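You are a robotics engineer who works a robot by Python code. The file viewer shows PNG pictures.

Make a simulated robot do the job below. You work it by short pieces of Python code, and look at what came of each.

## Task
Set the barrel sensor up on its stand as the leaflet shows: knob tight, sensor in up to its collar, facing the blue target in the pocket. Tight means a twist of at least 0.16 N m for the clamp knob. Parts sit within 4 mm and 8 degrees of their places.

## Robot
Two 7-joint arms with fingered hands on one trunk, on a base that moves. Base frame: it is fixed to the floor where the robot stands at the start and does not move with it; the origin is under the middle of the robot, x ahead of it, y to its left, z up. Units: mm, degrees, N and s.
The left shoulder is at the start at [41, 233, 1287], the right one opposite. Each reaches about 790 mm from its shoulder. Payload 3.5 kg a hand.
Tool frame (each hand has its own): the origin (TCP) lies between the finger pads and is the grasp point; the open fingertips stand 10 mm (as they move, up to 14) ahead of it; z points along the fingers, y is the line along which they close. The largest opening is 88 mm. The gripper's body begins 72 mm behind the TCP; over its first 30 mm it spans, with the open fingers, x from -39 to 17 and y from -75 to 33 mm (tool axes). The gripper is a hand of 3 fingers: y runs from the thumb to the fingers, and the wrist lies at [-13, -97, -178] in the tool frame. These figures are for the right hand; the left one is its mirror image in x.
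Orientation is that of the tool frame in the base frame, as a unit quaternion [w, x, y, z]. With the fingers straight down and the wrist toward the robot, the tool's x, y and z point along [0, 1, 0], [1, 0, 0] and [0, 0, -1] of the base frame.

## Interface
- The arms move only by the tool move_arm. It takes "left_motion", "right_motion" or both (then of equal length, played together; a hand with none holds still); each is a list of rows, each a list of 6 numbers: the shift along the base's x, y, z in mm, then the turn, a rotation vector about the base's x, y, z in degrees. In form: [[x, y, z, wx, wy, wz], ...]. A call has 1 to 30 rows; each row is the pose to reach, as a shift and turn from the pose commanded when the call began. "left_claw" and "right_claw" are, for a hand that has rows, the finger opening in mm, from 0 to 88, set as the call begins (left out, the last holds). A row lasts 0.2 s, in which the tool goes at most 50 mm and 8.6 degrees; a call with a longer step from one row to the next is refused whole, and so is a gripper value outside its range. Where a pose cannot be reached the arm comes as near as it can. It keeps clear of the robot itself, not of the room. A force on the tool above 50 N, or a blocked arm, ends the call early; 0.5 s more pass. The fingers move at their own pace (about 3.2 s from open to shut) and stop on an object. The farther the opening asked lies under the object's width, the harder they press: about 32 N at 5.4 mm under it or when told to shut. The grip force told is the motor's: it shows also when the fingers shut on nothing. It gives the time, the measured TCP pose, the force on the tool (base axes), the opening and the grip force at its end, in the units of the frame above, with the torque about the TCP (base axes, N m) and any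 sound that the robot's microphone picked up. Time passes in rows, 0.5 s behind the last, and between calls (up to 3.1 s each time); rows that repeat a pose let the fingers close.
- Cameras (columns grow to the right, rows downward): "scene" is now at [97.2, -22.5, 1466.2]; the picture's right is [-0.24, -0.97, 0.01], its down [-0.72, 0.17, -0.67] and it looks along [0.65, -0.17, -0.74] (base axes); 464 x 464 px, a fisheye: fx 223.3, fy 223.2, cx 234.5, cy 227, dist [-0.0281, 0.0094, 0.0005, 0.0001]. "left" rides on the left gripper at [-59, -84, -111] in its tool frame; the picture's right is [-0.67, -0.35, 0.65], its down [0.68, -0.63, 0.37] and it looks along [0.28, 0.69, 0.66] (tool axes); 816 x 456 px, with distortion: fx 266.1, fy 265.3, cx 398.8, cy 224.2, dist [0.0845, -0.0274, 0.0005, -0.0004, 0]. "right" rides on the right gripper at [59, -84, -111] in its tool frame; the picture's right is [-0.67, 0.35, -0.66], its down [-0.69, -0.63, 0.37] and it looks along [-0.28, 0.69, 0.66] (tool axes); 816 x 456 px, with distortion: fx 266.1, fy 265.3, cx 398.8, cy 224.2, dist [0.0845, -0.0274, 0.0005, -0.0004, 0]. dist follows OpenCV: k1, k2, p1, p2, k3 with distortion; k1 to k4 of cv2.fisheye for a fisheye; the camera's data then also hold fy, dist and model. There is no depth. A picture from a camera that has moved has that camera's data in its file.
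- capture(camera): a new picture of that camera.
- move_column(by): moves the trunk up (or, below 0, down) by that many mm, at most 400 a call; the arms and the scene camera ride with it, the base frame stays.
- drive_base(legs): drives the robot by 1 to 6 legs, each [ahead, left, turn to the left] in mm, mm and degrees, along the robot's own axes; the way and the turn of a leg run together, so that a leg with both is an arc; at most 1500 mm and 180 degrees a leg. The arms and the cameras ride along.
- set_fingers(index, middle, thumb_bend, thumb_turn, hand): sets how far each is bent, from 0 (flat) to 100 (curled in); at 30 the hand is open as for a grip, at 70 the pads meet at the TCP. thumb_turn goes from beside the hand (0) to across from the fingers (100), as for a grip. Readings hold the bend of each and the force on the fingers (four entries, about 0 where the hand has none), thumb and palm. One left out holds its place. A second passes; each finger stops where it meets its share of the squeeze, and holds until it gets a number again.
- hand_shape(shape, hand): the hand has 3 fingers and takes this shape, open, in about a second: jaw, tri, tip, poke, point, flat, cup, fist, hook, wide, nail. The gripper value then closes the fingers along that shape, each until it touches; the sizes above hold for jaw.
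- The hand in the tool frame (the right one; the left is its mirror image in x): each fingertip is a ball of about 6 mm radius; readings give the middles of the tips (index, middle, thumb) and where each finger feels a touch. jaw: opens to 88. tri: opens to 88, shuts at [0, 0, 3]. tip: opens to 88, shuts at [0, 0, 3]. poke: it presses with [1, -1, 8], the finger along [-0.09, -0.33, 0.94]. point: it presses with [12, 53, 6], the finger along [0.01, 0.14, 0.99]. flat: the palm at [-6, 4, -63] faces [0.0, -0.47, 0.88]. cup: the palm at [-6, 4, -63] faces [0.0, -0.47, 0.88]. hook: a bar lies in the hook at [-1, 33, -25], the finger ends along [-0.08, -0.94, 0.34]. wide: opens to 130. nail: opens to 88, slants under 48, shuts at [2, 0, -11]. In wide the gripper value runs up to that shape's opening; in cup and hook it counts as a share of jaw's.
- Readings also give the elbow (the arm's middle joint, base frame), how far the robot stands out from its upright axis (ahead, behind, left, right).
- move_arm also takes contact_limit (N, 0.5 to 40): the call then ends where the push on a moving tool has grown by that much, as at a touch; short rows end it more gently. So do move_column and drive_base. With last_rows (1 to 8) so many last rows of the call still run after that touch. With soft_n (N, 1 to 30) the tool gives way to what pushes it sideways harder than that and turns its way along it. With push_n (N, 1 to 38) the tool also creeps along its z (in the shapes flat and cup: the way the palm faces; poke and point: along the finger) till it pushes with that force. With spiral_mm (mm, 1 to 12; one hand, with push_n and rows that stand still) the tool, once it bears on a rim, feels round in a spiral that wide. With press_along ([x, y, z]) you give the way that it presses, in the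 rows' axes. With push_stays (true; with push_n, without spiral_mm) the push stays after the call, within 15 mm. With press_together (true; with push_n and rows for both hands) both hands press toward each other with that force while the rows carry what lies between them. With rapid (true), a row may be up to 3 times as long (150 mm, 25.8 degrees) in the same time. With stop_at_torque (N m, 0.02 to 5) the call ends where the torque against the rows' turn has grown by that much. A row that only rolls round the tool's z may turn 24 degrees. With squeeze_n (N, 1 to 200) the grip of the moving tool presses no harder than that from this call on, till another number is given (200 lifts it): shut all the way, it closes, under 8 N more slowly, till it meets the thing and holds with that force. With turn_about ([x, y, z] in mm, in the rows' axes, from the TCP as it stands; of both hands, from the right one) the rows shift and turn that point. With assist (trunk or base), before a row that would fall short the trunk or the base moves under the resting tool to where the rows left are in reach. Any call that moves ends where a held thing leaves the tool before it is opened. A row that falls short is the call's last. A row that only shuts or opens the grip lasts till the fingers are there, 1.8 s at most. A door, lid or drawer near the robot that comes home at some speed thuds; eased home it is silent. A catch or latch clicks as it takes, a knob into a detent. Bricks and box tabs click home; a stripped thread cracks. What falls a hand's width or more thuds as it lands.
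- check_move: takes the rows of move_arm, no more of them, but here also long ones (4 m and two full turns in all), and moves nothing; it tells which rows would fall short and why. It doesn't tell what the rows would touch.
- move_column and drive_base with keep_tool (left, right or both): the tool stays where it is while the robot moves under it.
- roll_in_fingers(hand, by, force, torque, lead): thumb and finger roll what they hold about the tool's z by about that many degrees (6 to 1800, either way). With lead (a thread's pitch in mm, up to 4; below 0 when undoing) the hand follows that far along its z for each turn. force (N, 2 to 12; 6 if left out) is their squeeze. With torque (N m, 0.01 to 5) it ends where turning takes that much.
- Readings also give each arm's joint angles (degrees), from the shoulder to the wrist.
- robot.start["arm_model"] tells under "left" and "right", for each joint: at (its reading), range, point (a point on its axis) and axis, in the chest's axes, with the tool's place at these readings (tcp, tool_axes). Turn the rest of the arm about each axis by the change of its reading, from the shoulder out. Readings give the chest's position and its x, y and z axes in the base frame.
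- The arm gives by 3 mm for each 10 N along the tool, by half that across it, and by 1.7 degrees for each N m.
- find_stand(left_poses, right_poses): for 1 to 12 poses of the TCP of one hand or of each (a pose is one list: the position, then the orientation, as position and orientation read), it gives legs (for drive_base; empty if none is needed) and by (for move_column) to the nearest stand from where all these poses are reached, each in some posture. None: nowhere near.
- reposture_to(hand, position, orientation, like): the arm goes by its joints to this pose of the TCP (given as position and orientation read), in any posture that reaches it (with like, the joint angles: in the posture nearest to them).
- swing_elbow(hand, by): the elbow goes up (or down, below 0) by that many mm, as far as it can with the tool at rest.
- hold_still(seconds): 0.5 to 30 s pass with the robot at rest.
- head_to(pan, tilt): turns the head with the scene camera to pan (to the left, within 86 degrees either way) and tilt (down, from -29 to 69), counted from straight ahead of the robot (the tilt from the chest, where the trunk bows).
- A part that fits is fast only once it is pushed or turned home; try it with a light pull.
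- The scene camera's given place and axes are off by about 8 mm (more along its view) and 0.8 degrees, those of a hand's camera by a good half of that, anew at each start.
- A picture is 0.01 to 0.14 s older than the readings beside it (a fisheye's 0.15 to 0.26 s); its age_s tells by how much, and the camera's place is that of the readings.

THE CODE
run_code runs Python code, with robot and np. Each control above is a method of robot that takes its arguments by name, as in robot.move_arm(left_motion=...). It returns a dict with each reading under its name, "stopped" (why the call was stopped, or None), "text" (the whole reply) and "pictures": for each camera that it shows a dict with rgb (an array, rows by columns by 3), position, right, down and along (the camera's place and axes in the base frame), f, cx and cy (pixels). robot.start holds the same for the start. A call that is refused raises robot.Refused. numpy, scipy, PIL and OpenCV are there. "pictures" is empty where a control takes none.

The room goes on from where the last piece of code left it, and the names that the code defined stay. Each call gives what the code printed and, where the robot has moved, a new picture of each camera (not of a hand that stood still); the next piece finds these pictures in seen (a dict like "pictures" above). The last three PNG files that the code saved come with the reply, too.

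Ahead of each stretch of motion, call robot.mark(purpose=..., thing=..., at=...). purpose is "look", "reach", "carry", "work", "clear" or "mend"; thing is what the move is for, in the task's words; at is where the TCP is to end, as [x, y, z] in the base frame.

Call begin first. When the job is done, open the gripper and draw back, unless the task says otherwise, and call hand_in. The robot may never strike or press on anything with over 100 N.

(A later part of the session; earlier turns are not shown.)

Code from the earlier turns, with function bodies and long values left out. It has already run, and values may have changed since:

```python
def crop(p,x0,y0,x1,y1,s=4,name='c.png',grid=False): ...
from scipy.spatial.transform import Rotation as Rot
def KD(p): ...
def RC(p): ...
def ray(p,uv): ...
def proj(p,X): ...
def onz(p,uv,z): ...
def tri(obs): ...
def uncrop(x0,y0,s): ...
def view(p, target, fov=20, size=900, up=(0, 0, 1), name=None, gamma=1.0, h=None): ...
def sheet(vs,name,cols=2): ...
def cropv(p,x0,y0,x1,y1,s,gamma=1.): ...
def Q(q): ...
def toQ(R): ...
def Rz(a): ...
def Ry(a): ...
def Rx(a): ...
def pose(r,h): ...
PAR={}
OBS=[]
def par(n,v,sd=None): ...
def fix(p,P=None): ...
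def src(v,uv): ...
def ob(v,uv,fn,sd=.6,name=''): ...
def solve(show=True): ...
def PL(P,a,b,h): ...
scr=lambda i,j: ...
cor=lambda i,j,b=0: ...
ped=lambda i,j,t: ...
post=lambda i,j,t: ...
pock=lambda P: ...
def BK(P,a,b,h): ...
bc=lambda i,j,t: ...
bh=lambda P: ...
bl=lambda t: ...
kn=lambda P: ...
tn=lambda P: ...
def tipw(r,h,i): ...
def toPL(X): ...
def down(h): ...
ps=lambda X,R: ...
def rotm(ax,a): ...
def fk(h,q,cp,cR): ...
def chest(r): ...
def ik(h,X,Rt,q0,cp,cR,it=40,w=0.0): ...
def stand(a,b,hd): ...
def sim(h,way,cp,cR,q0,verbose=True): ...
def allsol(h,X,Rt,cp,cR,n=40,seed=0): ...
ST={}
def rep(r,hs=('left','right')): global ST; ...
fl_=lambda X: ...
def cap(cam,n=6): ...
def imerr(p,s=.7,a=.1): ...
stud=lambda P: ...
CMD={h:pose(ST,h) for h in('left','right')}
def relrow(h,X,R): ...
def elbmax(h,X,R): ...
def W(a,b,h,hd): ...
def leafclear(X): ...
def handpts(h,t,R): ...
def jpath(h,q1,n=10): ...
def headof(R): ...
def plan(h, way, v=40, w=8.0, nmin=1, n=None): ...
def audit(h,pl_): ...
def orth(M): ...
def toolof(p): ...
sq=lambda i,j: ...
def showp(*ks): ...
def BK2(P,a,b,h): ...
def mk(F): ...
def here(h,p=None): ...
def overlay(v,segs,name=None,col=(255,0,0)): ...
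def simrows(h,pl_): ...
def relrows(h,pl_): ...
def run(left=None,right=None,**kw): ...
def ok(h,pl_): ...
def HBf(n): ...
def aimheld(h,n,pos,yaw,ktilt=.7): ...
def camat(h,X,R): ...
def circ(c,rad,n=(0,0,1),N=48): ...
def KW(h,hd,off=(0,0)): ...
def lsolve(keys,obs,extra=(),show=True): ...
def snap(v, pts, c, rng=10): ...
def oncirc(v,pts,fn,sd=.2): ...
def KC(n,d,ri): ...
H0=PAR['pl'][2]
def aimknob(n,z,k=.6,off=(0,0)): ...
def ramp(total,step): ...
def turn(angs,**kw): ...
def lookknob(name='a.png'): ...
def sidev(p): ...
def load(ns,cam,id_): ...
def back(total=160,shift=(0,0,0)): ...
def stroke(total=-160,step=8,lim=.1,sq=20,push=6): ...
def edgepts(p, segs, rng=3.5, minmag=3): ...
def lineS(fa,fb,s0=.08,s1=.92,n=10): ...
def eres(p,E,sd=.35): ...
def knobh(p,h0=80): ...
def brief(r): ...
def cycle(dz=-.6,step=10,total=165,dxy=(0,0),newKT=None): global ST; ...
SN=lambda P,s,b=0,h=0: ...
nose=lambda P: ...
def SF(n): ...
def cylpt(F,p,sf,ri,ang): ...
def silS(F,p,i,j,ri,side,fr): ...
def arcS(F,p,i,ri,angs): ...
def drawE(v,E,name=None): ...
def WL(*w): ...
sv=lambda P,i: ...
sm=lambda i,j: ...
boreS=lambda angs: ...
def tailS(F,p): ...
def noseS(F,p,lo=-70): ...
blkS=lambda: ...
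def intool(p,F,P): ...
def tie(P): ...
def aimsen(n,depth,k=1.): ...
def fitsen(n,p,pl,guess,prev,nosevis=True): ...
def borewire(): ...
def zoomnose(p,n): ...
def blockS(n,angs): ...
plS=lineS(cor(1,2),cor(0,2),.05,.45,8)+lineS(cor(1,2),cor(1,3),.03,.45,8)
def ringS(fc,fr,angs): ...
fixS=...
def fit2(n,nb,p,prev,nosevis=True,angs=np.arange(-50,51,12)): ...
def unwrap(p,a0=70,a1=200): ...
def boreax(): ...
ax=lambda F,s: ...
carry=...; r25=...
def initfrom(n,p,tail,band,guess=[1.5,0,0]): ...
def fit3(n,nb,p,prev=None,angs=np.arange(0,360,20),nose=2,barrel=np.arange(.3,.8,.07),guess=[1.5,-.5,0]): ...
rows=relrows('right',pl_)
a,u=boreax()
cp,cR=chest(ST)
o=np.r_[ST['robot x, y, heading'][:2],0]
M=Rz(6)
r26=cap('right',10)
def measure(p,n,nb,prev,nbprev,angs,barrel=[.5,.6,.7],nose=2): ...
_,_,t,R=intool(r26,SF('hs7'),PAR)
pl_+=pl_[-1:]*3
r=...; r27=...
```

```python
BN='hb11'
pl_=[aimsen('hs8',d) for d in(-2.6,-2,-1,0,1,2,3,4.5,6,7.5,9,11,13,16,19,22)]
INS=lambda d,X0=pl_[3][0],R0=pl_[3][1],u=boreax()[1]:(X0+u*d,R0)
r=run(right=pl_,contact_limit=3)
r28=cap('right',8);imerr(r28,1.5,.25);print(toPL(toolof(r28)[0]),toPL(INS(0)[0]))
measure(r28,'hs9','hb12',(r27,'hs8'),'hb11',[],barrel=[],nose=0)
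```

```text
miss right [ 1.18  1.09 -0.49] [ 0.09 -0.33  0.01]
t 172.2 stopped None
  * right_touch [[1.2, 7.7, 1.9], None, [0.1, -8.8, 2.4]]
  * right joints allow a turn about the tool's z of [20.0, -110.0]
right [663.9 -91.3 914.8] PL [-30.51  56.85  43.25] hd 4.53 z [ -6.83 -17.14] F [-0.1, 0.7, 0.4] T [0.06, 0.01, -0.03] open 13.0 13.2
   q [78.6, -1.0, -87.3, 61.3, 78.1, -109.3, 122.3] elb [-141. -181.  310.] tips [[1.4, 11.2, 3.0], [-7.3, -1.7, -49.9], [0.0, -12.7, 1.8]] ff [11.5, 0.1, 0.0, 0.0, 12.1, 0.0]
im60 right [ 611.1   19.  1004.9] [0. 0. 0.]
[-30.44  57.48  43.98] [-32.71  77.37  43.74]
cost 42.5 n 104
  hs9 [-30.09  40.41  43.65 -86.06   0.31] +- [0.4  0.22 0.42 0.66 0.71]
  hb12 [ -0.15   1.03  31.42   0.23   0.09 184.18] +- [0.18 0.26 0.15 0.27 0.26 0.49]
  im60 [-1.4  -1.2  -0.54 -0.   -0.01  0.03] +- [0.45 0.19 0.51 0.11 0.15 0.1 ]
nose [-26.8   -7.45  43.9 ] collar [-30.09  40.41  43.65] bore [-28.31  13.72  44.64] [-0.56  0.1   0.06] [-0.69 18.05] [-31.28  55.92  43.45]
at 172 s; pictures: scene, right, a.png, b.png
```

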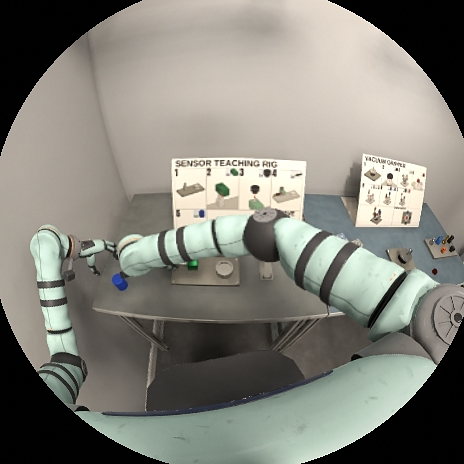

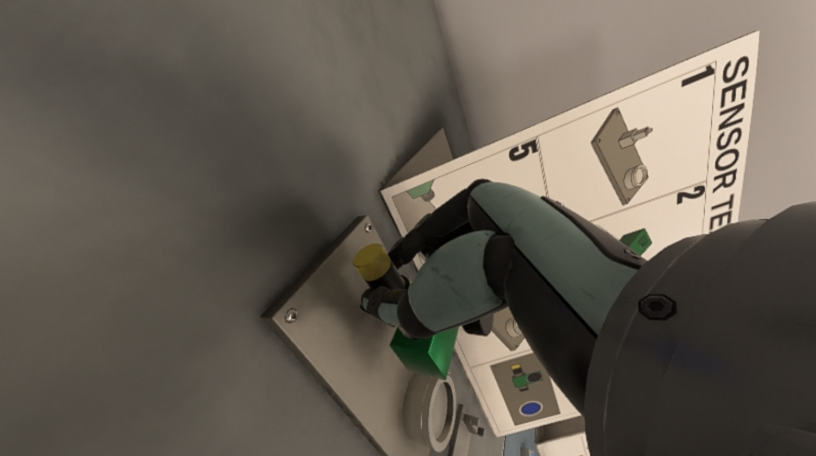

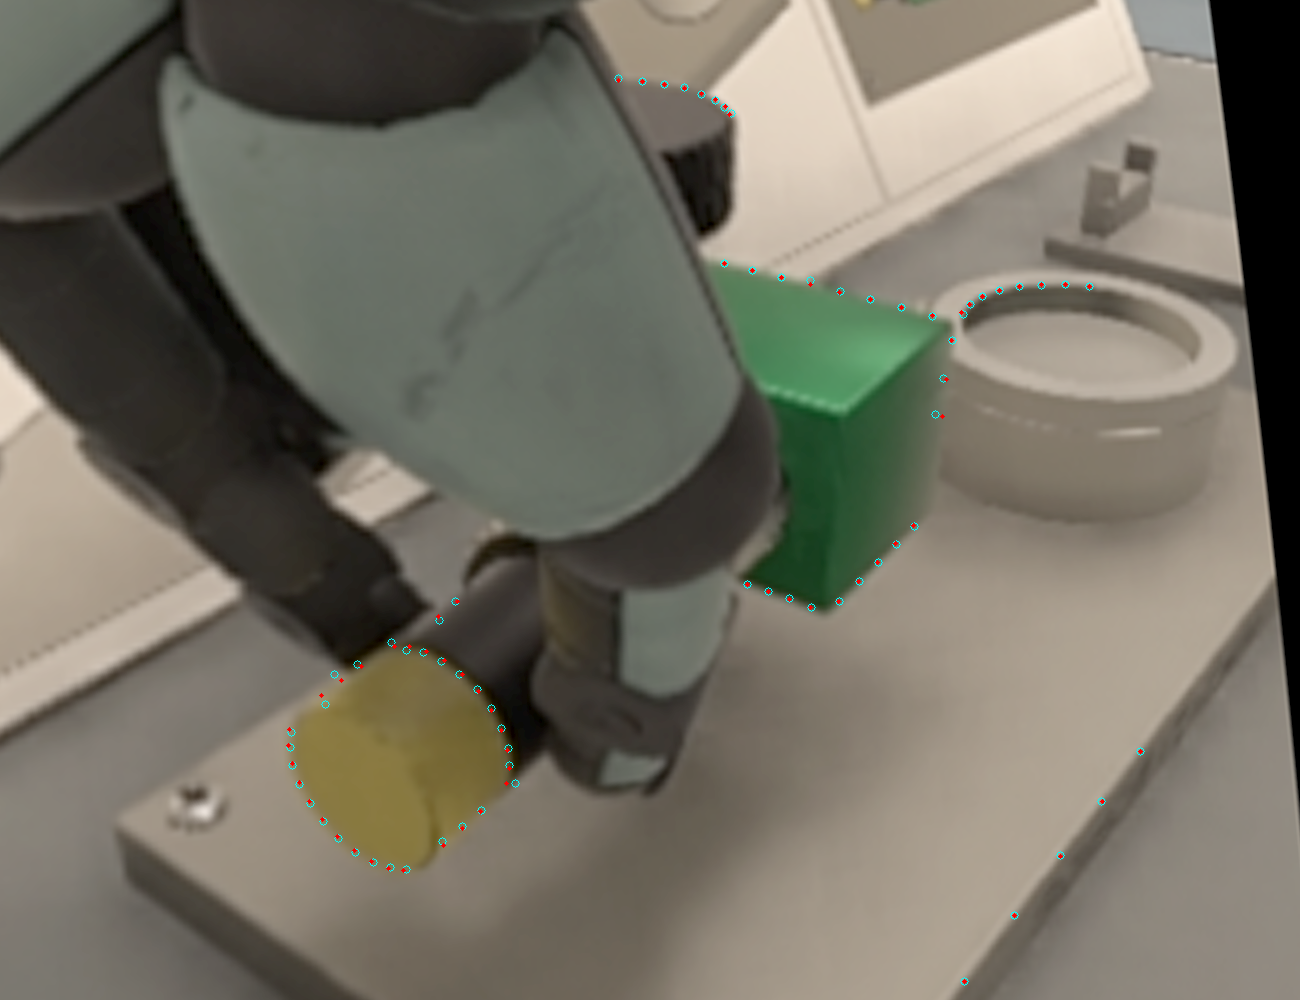

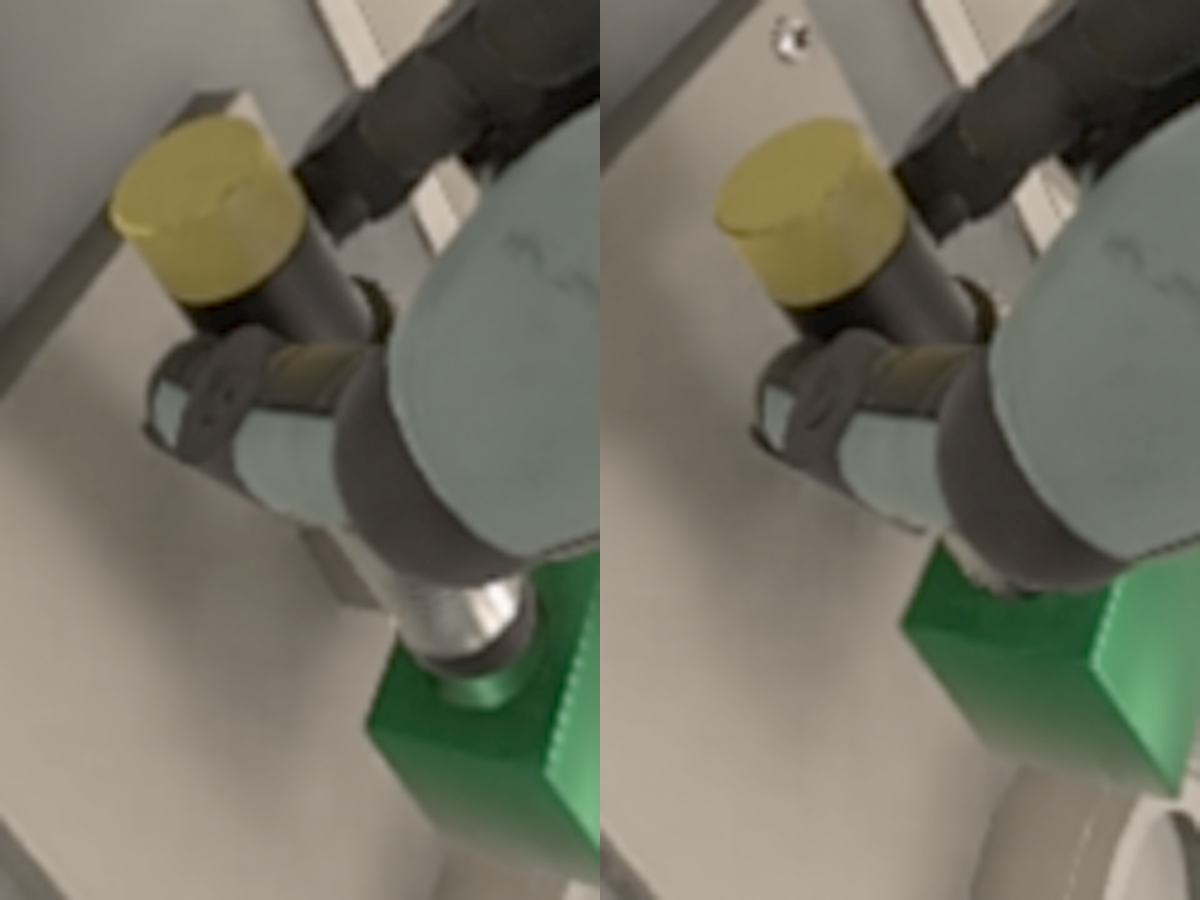

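```python
robot.mark(purpose='work',thing='barrel sensor',at=fl_(INS(49)[0]))
pl_=[(INS(d)[0]+[0,0,.6],INS(d)[1]) for d in(24,28,32,36,40,43,45,46.5,48,49,50,51,52,53)]
r=run(right=pl_,contact_limit=6)
r29=cap('right',8);imerr(r29,1.5,.25);l26=cap('left',8);print(toPL(toolof(r29)[0]))
fixS=plS+lineS(cor(1,2),cor(0,2),.5,.95,6)+ringS(pock,lambda P:P['pkr'][1],np.arange(-120,0,12))
measure(r29,'hs10','hb13',(r28,'hs9'),'hb12',[],barrel=[],nose=0)
v=view(l26,PL(PAR,-22,25,40),26,1100,h=900,gamma=.65,name='c.png')
```

```text
aim right [-29.18  24.49  44.34]
t 175.7 stopped stopped in row 14 (right hand): the force on the tool changed by as much as was asked; the commanded pose now lies on the row's line, as far along as the tool got
  * right_touch [[0.8, 9.5, 1.9], None, [0.8, -7.8, 2.1]]
  * right joints allow a turn about the tool's z of [40.0, -120.0]
  * stopped in row 14 (right hand) the force on the tool changed by as much as was asked; the commanded pose now lies on the row's line, as far along as the tool got
right [ 655.7 -119.4  916.2] PL [-28.47  27.65  44.65] hd 4.60 z [ -6.83 -17.16] F [2.8, 3.9, -1.1] T [0.01, 0.0, 0.0] open 13.1 13.0
   q [78.5, 5.7, -89.0, 71.4, 79.9, -111.2, 126.6] elb [-125. -210.  318.] tips [[0.7, 12.0, 3.4], [-7.3, -1.7, -49.9], [0.8, -12.1, 2.1]] ff [12.9, 0.1, 0.1, 0.0, 11.5, 0.0]
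im61 right [ 600.1   -9.7 1005.3] [0. 0. 0.]
im62 left [ 578.2  135.6 1093.1] [0. 0. 0.]
[-30.69  26.56  44.67]
cost 40.2 n 94
  hs10 [-26.6   12.21  44.02 -84.     2.49] +- [0.63 0.25 0.72 0.83 0.73]
  hb13 [ -0.61  -0.44  31.56   0.44  -0.   184.93] +- [0.25 0.66 0.22 0.34 0.29 0.64]
  im61 [ 1.75 -0.33 -1.62 -0.26  0.26 -0.05] +- [0.68 0.25 0.87 0.19 0.25 0.08]
nose [-21.59 -35.46  46.11] collar [-26.6   12.21  44.02] bore [-28.95  11.83  44.77] [ 0.72  1.17 -0.34] [ 1.36 16.33] [-29.27  26.24  43.34]
at 176 s; pictures: scene, right, a.png, b.png, c.png
```

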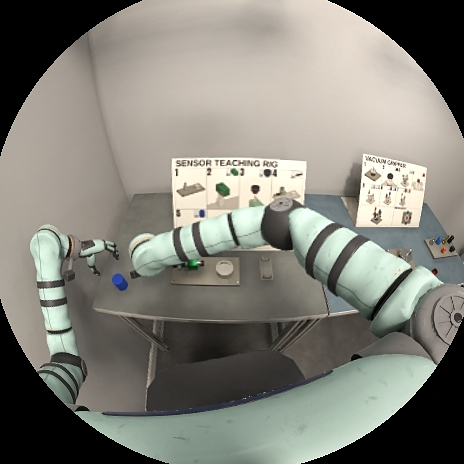

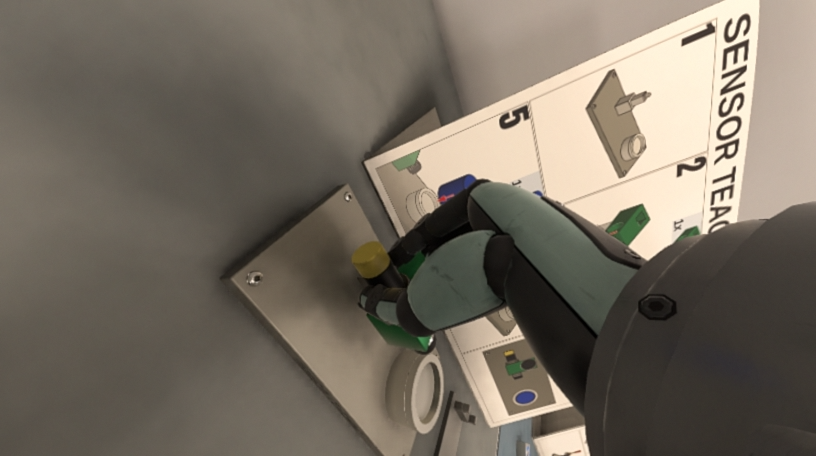

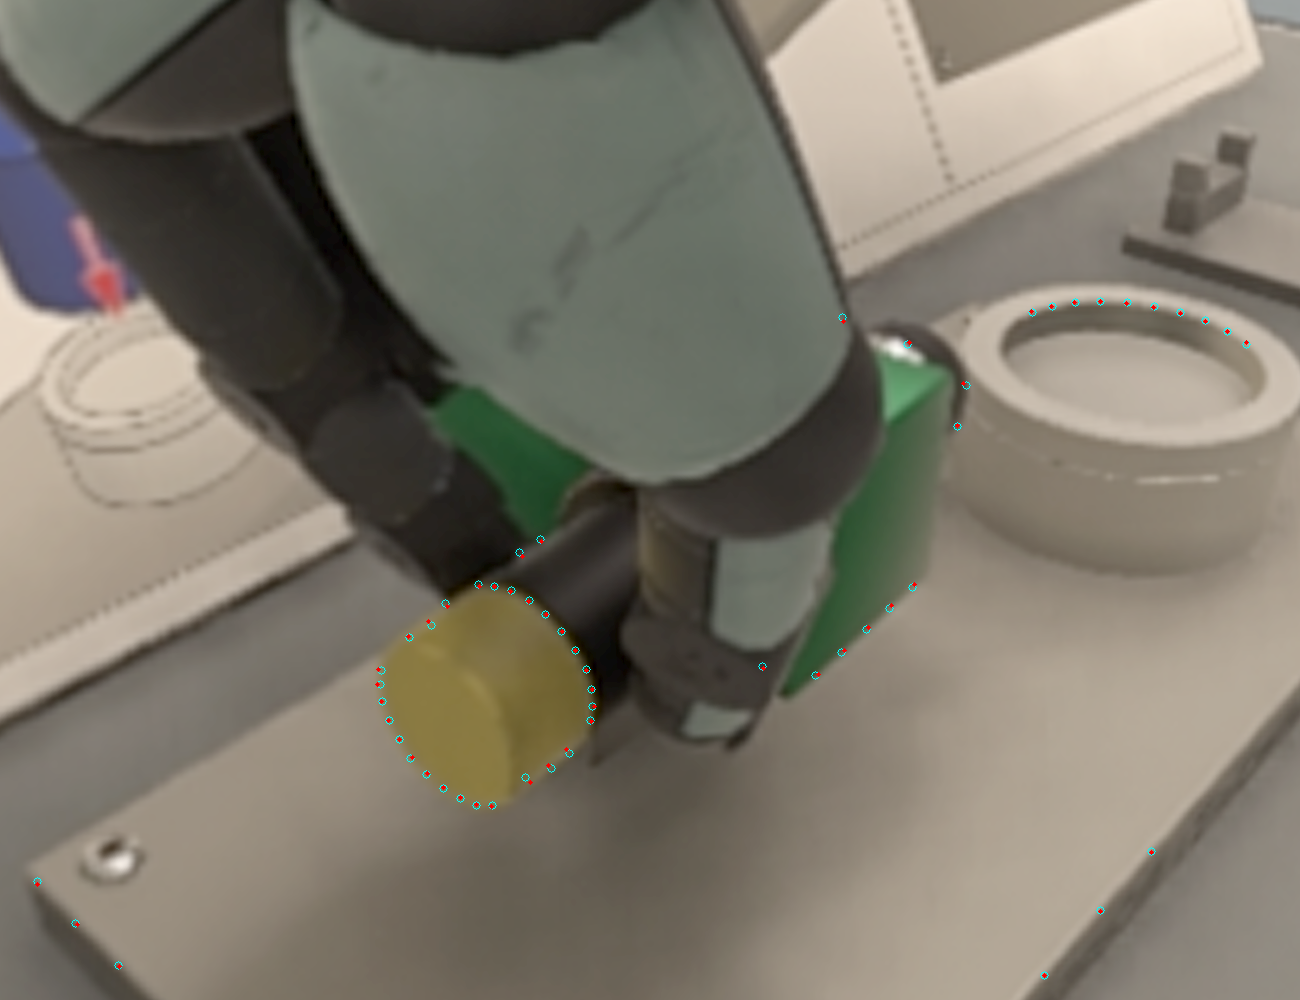

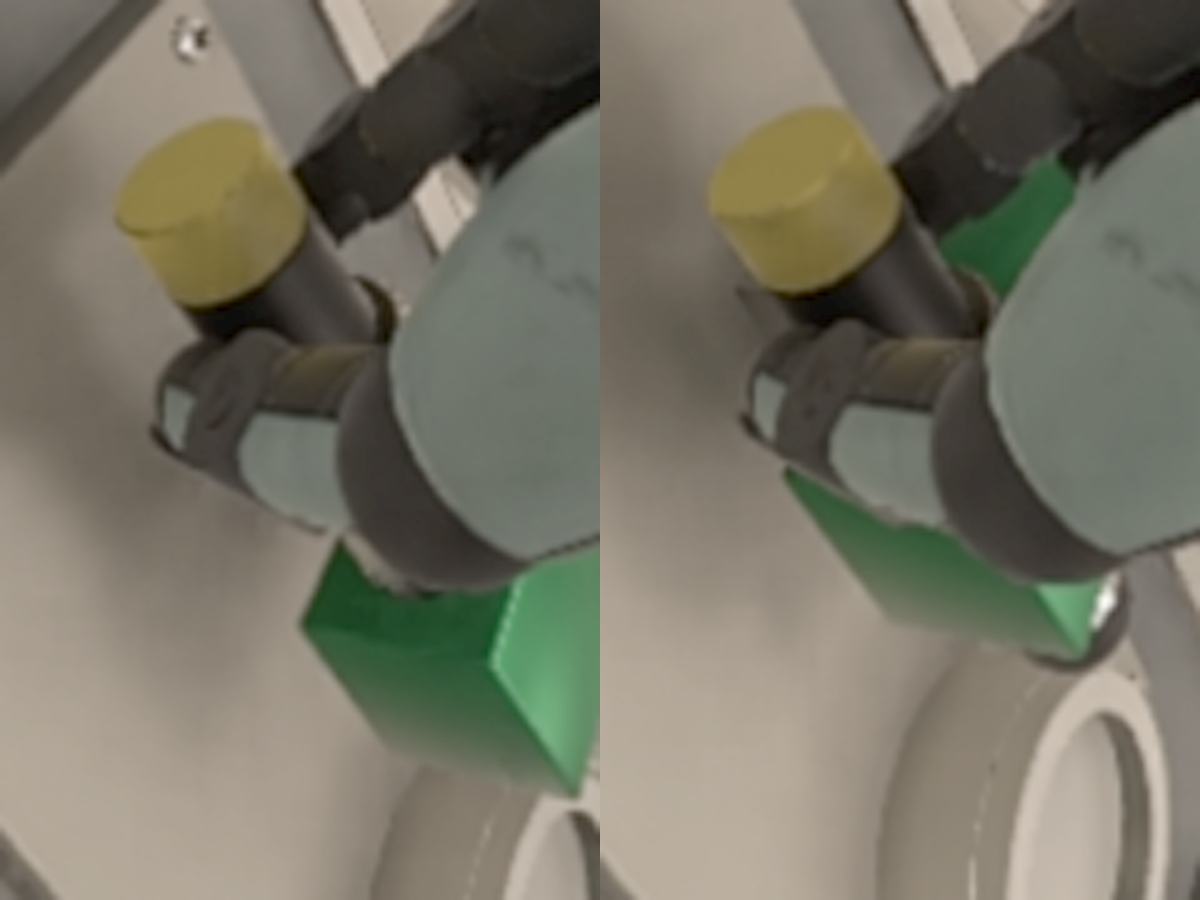

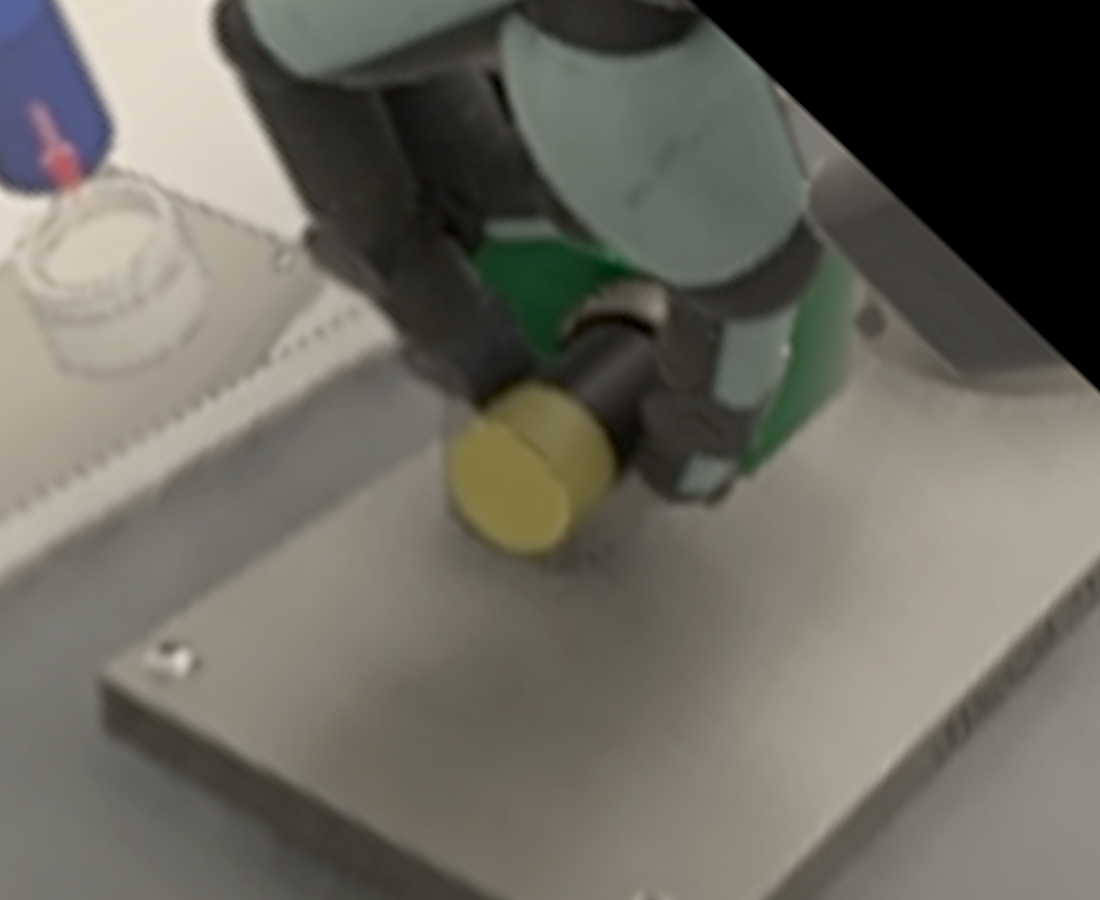

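```python
t,R=CMD['right'];u=boreax()[1]
r=run(right=[(t+u*d,R) for d in(1,2,3,4,4,4)])
r30=cap('right',8);imerr(r30,1.5,.25);print(toPL(toolof(r30)[0]))
fixS+=lineS(cor(0,2),cor(0,3),.02,.15,4)[:0]+ringS(pock,lambda P:27.3,np.arange(-150,-40,12))[:0]
measure(r30,'hs11','hb14',(r29,'hs10'),'hb13',[],barrel=[],nose=0)
```

```text
miss right [ 0.03  3.84 -0.6 ] [0.11 0.08 0.07]
t 177.0 stopped None
  * left_mean force [0.24, -0.26, 0.01]
  * right_mean force [4.2, 8.02, -0.61]
  * right_touch [[0.4, 9.3, 1.9], None, [1.7, -8.2, 2.0]]
  * right joints allow a turn about the tool's z of [40.0, -130.0]
right [ 654.6 -119.4  915.6] PL [-29.5   27.27  44.05] hd 4.68 z [ -6.88 -17.07] F [3.1, 8.0, -0.3] T [0.03, 0.02, 0.03] open 13.0 13.4
   q [78.4, 6.2, -89.0, 72.2, 79.8, -111.2, 126.7] elb [-122. -209.  316.] tips [[0.7, 12.0, 3.4], [-7.3, -1.7, -49.9], [1.8, -12.4, 2.6]] ff [12.8, 0.0, 0.1, 0.0, 11.8, 0.0]
im63 right [ 599.4  -11.8 1004.8] [0. 0. 0.]
[-30.36  24.69  44.11]
cost 35.5 n 96
  hs11 [-26.34  12.21  44.12 -82.9    2.28] +- [0.47 0.19 0.56 0.75 0.68]
  hb14 [ -0.72  -1.07  31.68   0.63   0.33 186.69] +- [0.21 0.45 0.21 0.32 0.35 0.72]
  im63 [ 1.13  0.6  -0.82 -0.22  0.07 -0.03] +- [0.54 0.23 0.73 0.16 0.2  0.08]
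nose [-20.41 -35.36  46.03] collar [-26.34  12.21  44.12] bore [-29.35  10.28  45.09] [ 1.68  1.5  -0.5 ] [ 2.33 16.32] [-29.53  25.22  43.65]
at 177 s; pictures: scene, a.png, b.png
```

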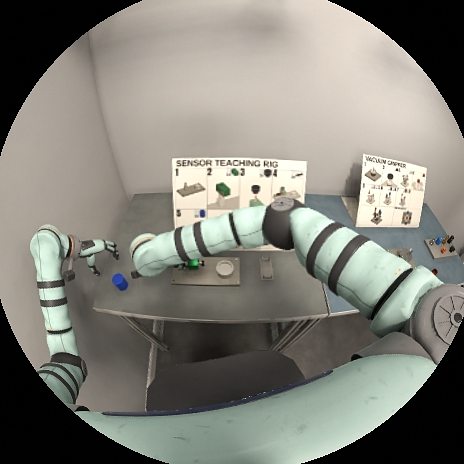

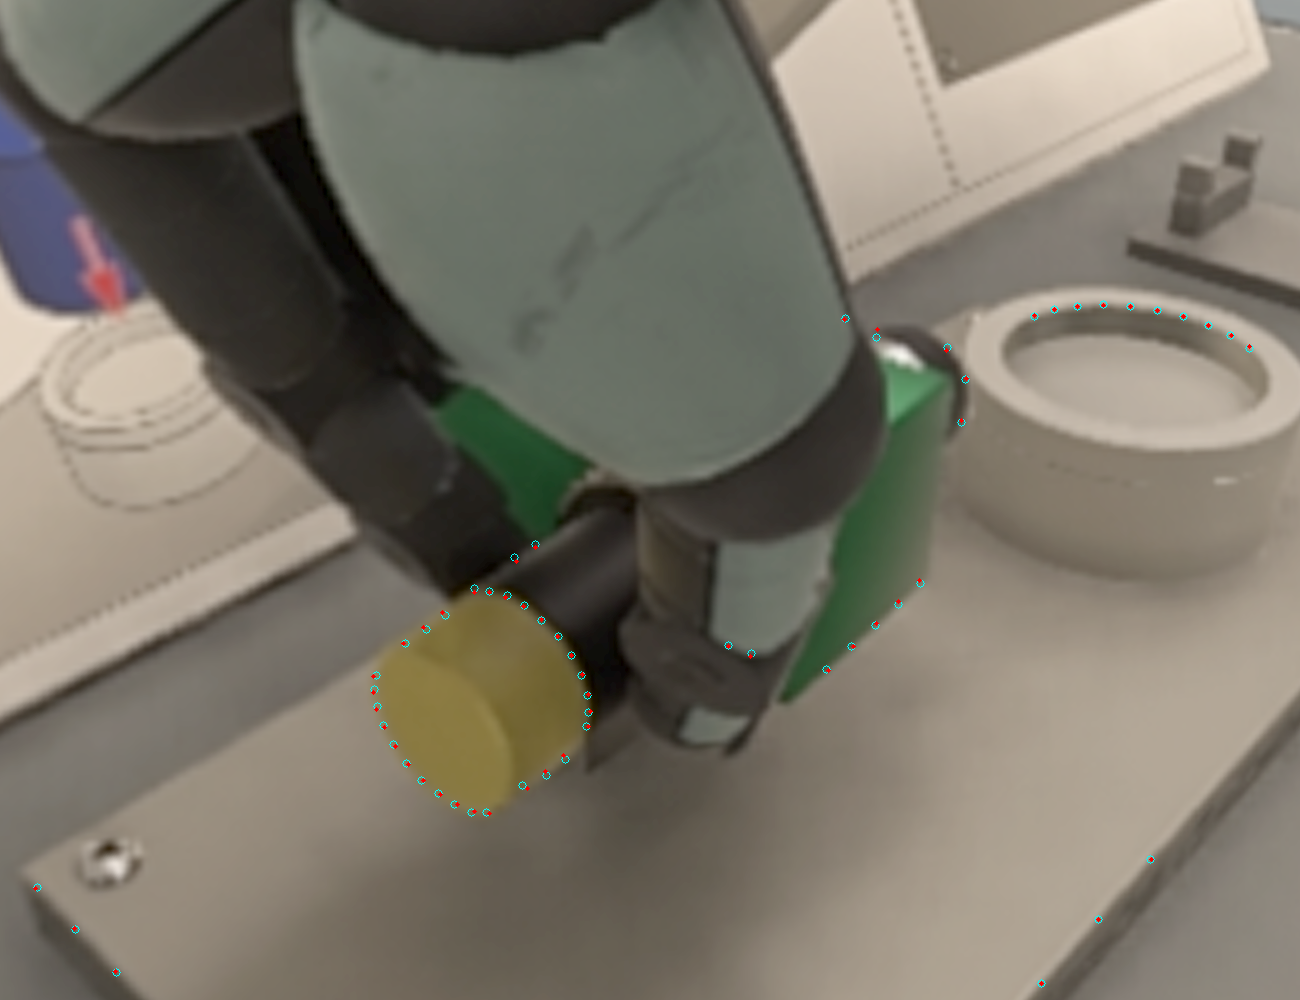

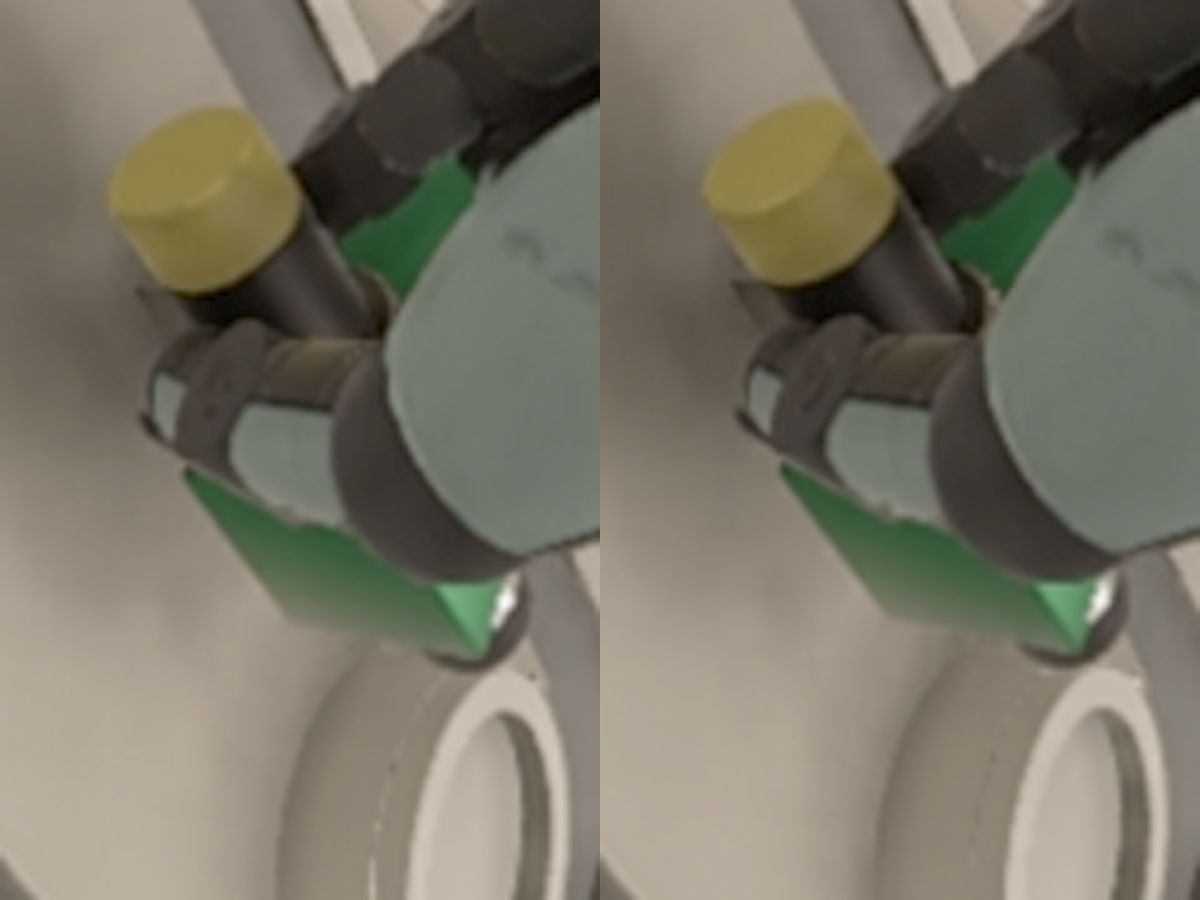

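```python
t,R=CMD['right']
pl_=[(t+Rz(H0)@np.array([da,db,0]),Rz(dy)@R) for da,db,dy in[(.5,2.5,0),(1.3,4.8,-.5),(2.2,6.2,-2),(3.0,7.0,-3.5),(3.6,7.6,-4.5),(3.6,7.6,-4.5),(3.6,7.6,-4.5),(3.6,7.6,-4.5)]]
r=run(right=pl_)
r31=cap('right',8);imerr(r31,1.5,.25);sc4=cap('scene',2);print(toPL(toolof(r31)[0]))
v_r31=view(r31,PL(PAR,-28,0,30),56,1400,h=1100,gamma=.65,name='a.png')
v=view(sc4,PL(PAR,-22,-30,30),16,900,h=500,gamma=.8,name='b.png')
```

```text
miss right [-0.98 -1.45  0.6 ] [-0.16  0.13  0.01]
t 178.7 stopped None
  * left_mean force [-0.01, 0.05, 0.19]
  * right_mean force [-1.29, 1.17, -0.66]
  * right_touch [[0.5, 7.8, 1.7], None, [0.6, -9.7, 1.6]]
  * right joints allow a turn about the tool's z of [30.0, -120.0]
right [ 659.6 -118.8  916.8] PL [-25.02  29.56  45.25] hd 0.10 z [ -8.28 -16.73] F [-1.4, 1.1, -1.0] T [0.01, -0.01, -0.02] open 13.1 12.6
   q [78.6, 3.2, -88.1, 66.1, 82.1, -112.9, 128.4] elb [-131. -198.  313.] tips [[1.1, 11.4, 3.2], [-7.3, -1.7, -49.9], [0.0, -13.3, 2.3]] ff [10.9, 0.0, 0.0, 0.0, 12.2, 0.0]
im64 right [ 615.7   -3.8 1004.8] [0. 0. 0.]
im65 scene [ 280.5 -133.8 1466.1] [0. 0. 0.]
[-25.37  30.72  44.01]
at 179 s; pictures: scene, right, a.png, b.png
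```

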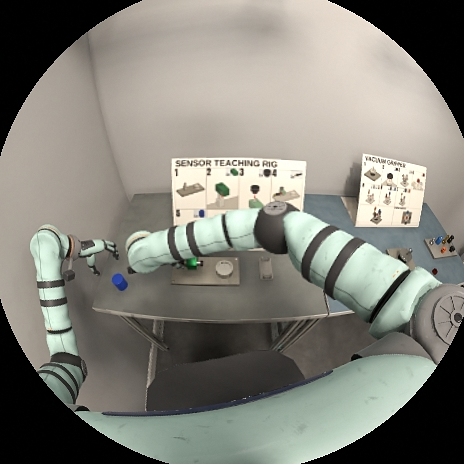

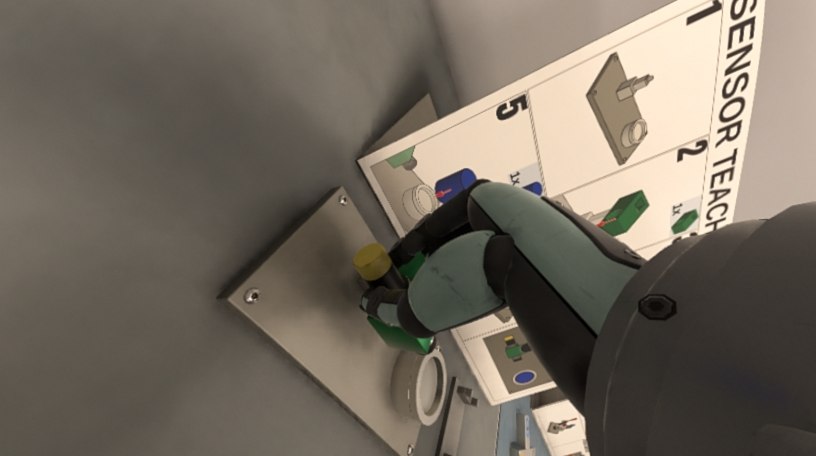

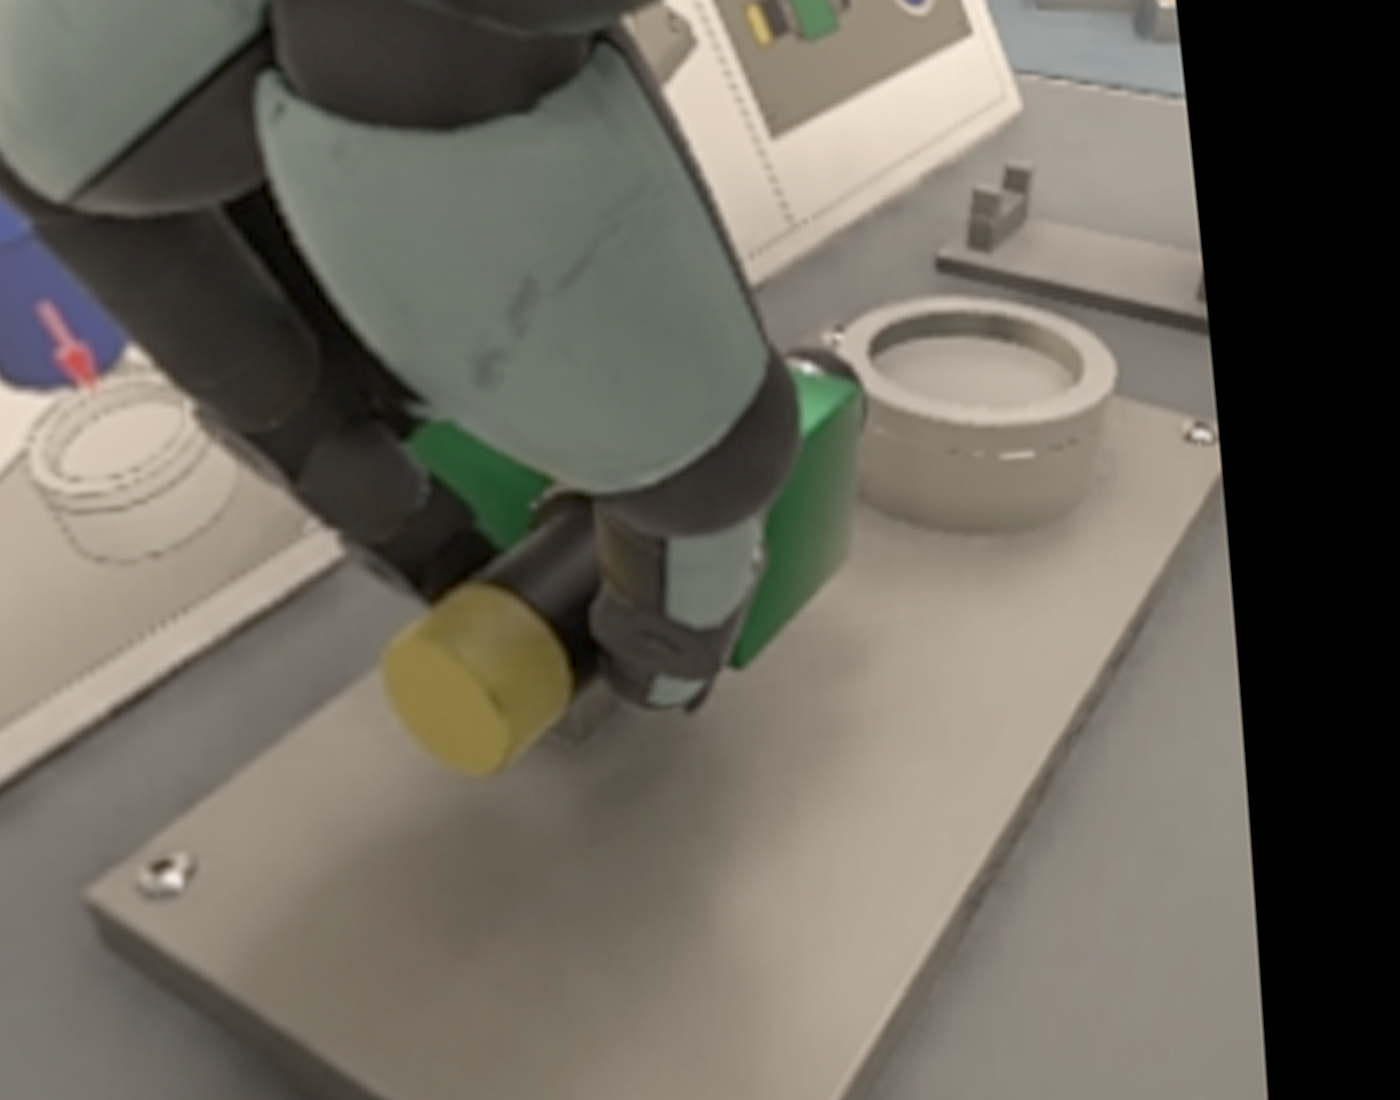

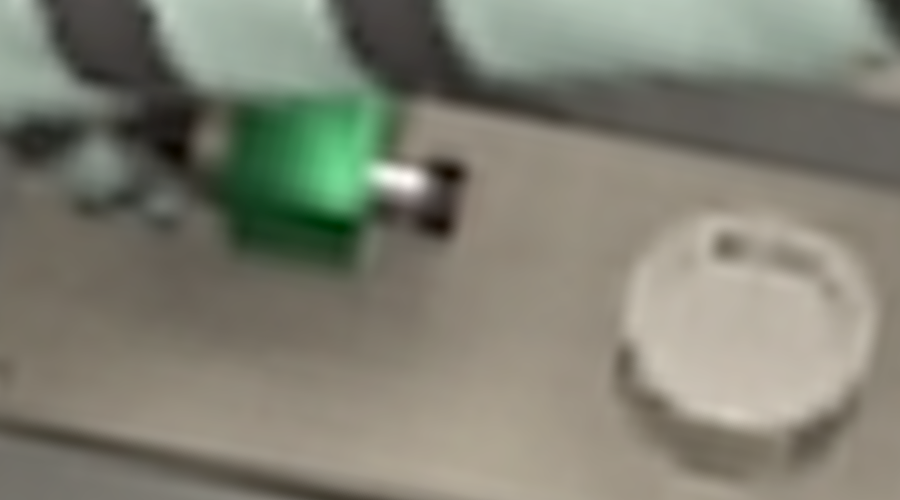

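```python
def fit4(p,v,n,nb,pts,prev):
    par(n,PAR[prev[1]],20);par(nb,[0,0.3,31.4,0,0,183],[.3,.4,.2,.3,.3,5]);b=mk(HBf(nb))[0];Fn=SF(n);n3=len(OBS)
    for uv,f in zip(pts,[scr(1,2),scr(1,3),cor(1,2),b(1,-1,0),b(1,1,1),b(1,1,0)]):
        if uv: ob(v,uv,f,.5)
    lsolve([p['id'],nb],OBS[n3:],[],False);carry(n,p,prev)
    def inbore(P):
        o,d=Fn(P);bo=mk(HBf(nb))[2];return np.r_[np.cross(bo(-1)(P)-o,d),np.cross(bo(1)(P)-o,d)]/.4
    for rng in(3,2):
        E=edgepts(p,tailS(Fn,p)+arcS(Fn,p,0,4,np.arange(-60,20,10))+fixS+lineS(b(1,-1,0),b(1,1,0),.1,.8,6),rng)
        lsolve([p['id'],nb,n],OBS[n3:],[eres(p,E),inbore],rng==2)
    del OBS[n3:];o,d=Fn(PAR);print('gap',(mk(HBf(nb))[2](-1)(PAR)-o)@d,toPL(intool(p,Fn,PAR)[2]));drawE(v,E,'a.png')
fit4(r31,v_r31,'hs12','hb15',[(165,874),(1199,432),(82,899),(737,671),(864,383),(851,558)],(r28,'hs9'))
```

```text
cost 702.5 n 94
  im64 [-94.02 -20.27 -13.62  -0.83   1.4   22.23] +- [1.71 0.84 1.37 0.29 0.59 0.24]
  hb15 [-43.38  -2.72  18.47  -0.01  -0.14 202.76] +- [0.78 0.68 0.69 0.29 0.31 0.64]
  hs12 [-72.91  -0.07  31.15 -67.81   0.28] +- [0.76 0.38 0.68 0.31 0.33]
gap -0.8975509446762093 [-78.3   13.75  30.39]
at 179 s; pictures: a.png
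```

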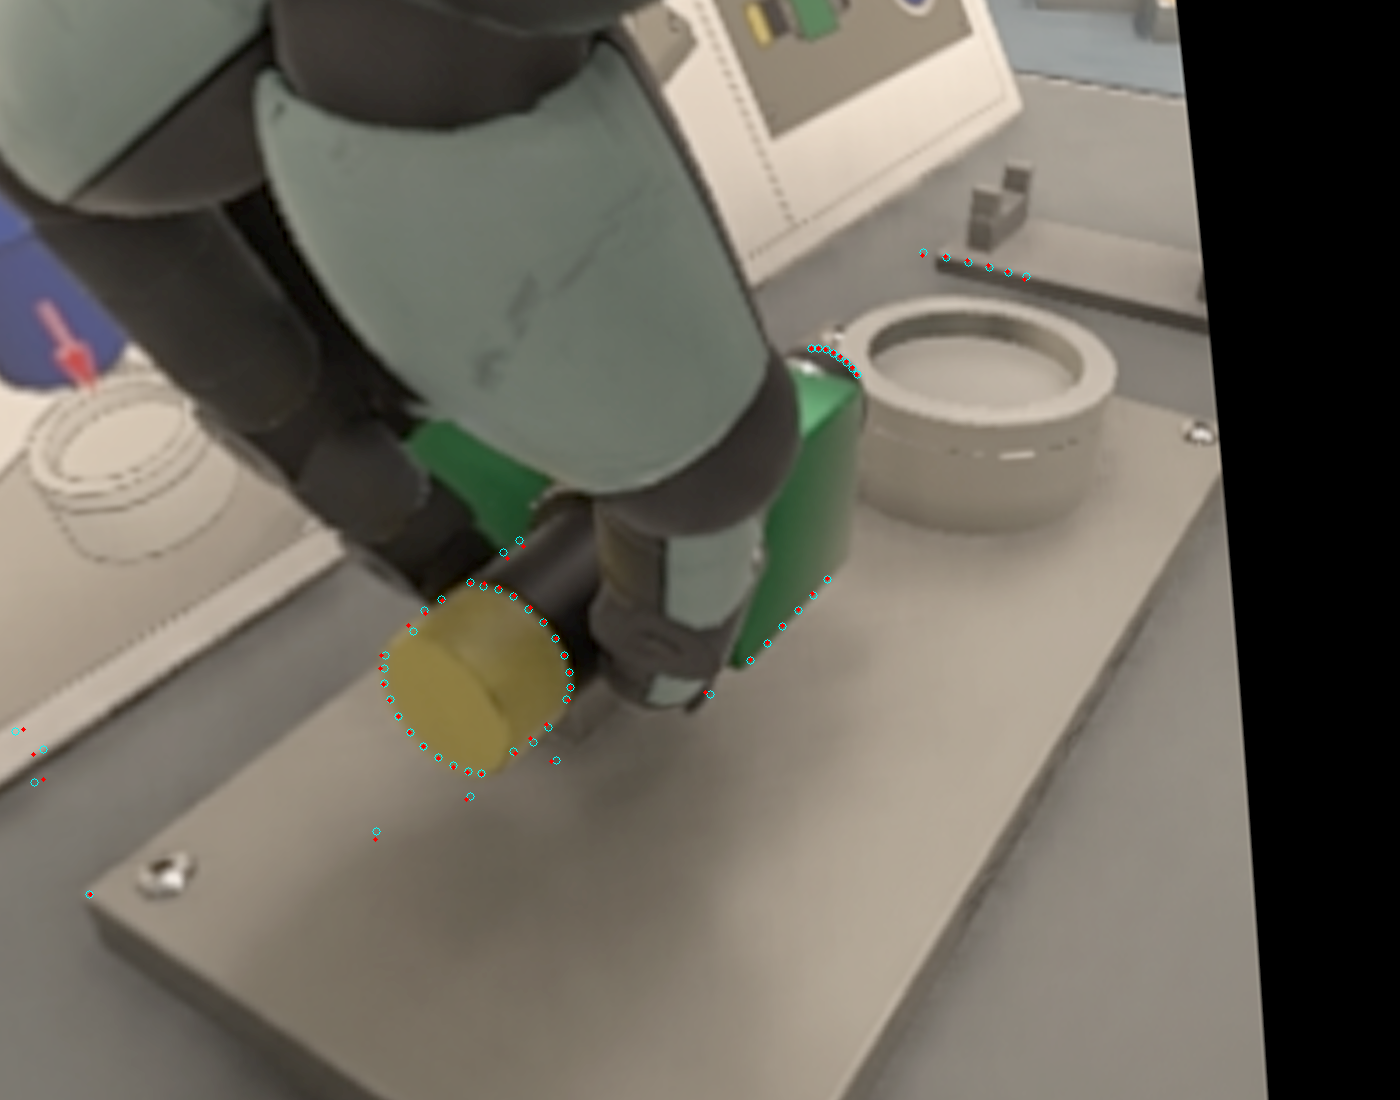

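```python
def fit4(p,v,n,nb,pts,prev):
    imerr(p,1.5,.25)
    par(n,PAR[prev[1]],20);par(nb,[0,0.3,31.4,0,0,183],[.3,.4,.2,.3,.3,5]);b=mk(HBf(nb))[0];Fn=SF(n);n3=len(OBS)
    for uv,f in zip(pts,[scr(0,2),scr(1,3),cor(0,2),b(1,-1,0),b(1,1,1),b(1,1,0)]):
        if uv: ob(v,uv,f,.5)
    lsolve([p['id'],nb],OBS[n3:],[],False);carry(n,p,prev)
    def inbore(P):
        o,d=Fn(P);bo=mk(HBf(nb))[2];return np.r_[np.cross(bo(-1)(P)-o,d),np.cross(bo(1)(P)-o,d)]/.4
    for rng in(3,2):
        E=edgepts(p,tailS(Fn,p)+arcS(Fn,p,0,4,np.arange(-60,20,10))+fixS+lineS(b(1,-1,0),b(1,1,0),.1,.8,6),rng)
        lsolve([p['id'],nb,n],OBS[n3:],[eres(p,E),inbore],rng==2)
    del OBS[n3:];o,d=Fn(PAR);print('gap',(mk(HBf(nb))[2](-1)(PAR)-o)@d,toPL(intool(p,Fn,PAR)[2]));drawE(v,E,'a.png')
fit4(r31,v_r31,'hs12','hb15',[(165,874),(1199,432),(82,899),(737,671),(864,383),(851,558)],(r28,'hs9'))
```

```text
cost 37.5 n 111
  im64 [-1.39 -0.92  0.32 -0.04 -0.08 -0.02] +- [0.41 0.18 0.52 0.12 0.16 0.06]
  hb15 [  0.08   0.05  31.4    0.1    0.08 179.67] +- [0.16 0.34 0.18 0.28 0.27 0.49]
  hs12 [-26.32  14.22  44.69 -90.14  -0.62] +- [0.23 0.25 0.29 0.2  0.18]
gap -0.7106041471634403 [-26.25  29.33  44.46]
at 179 s; pictures: a.png
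```

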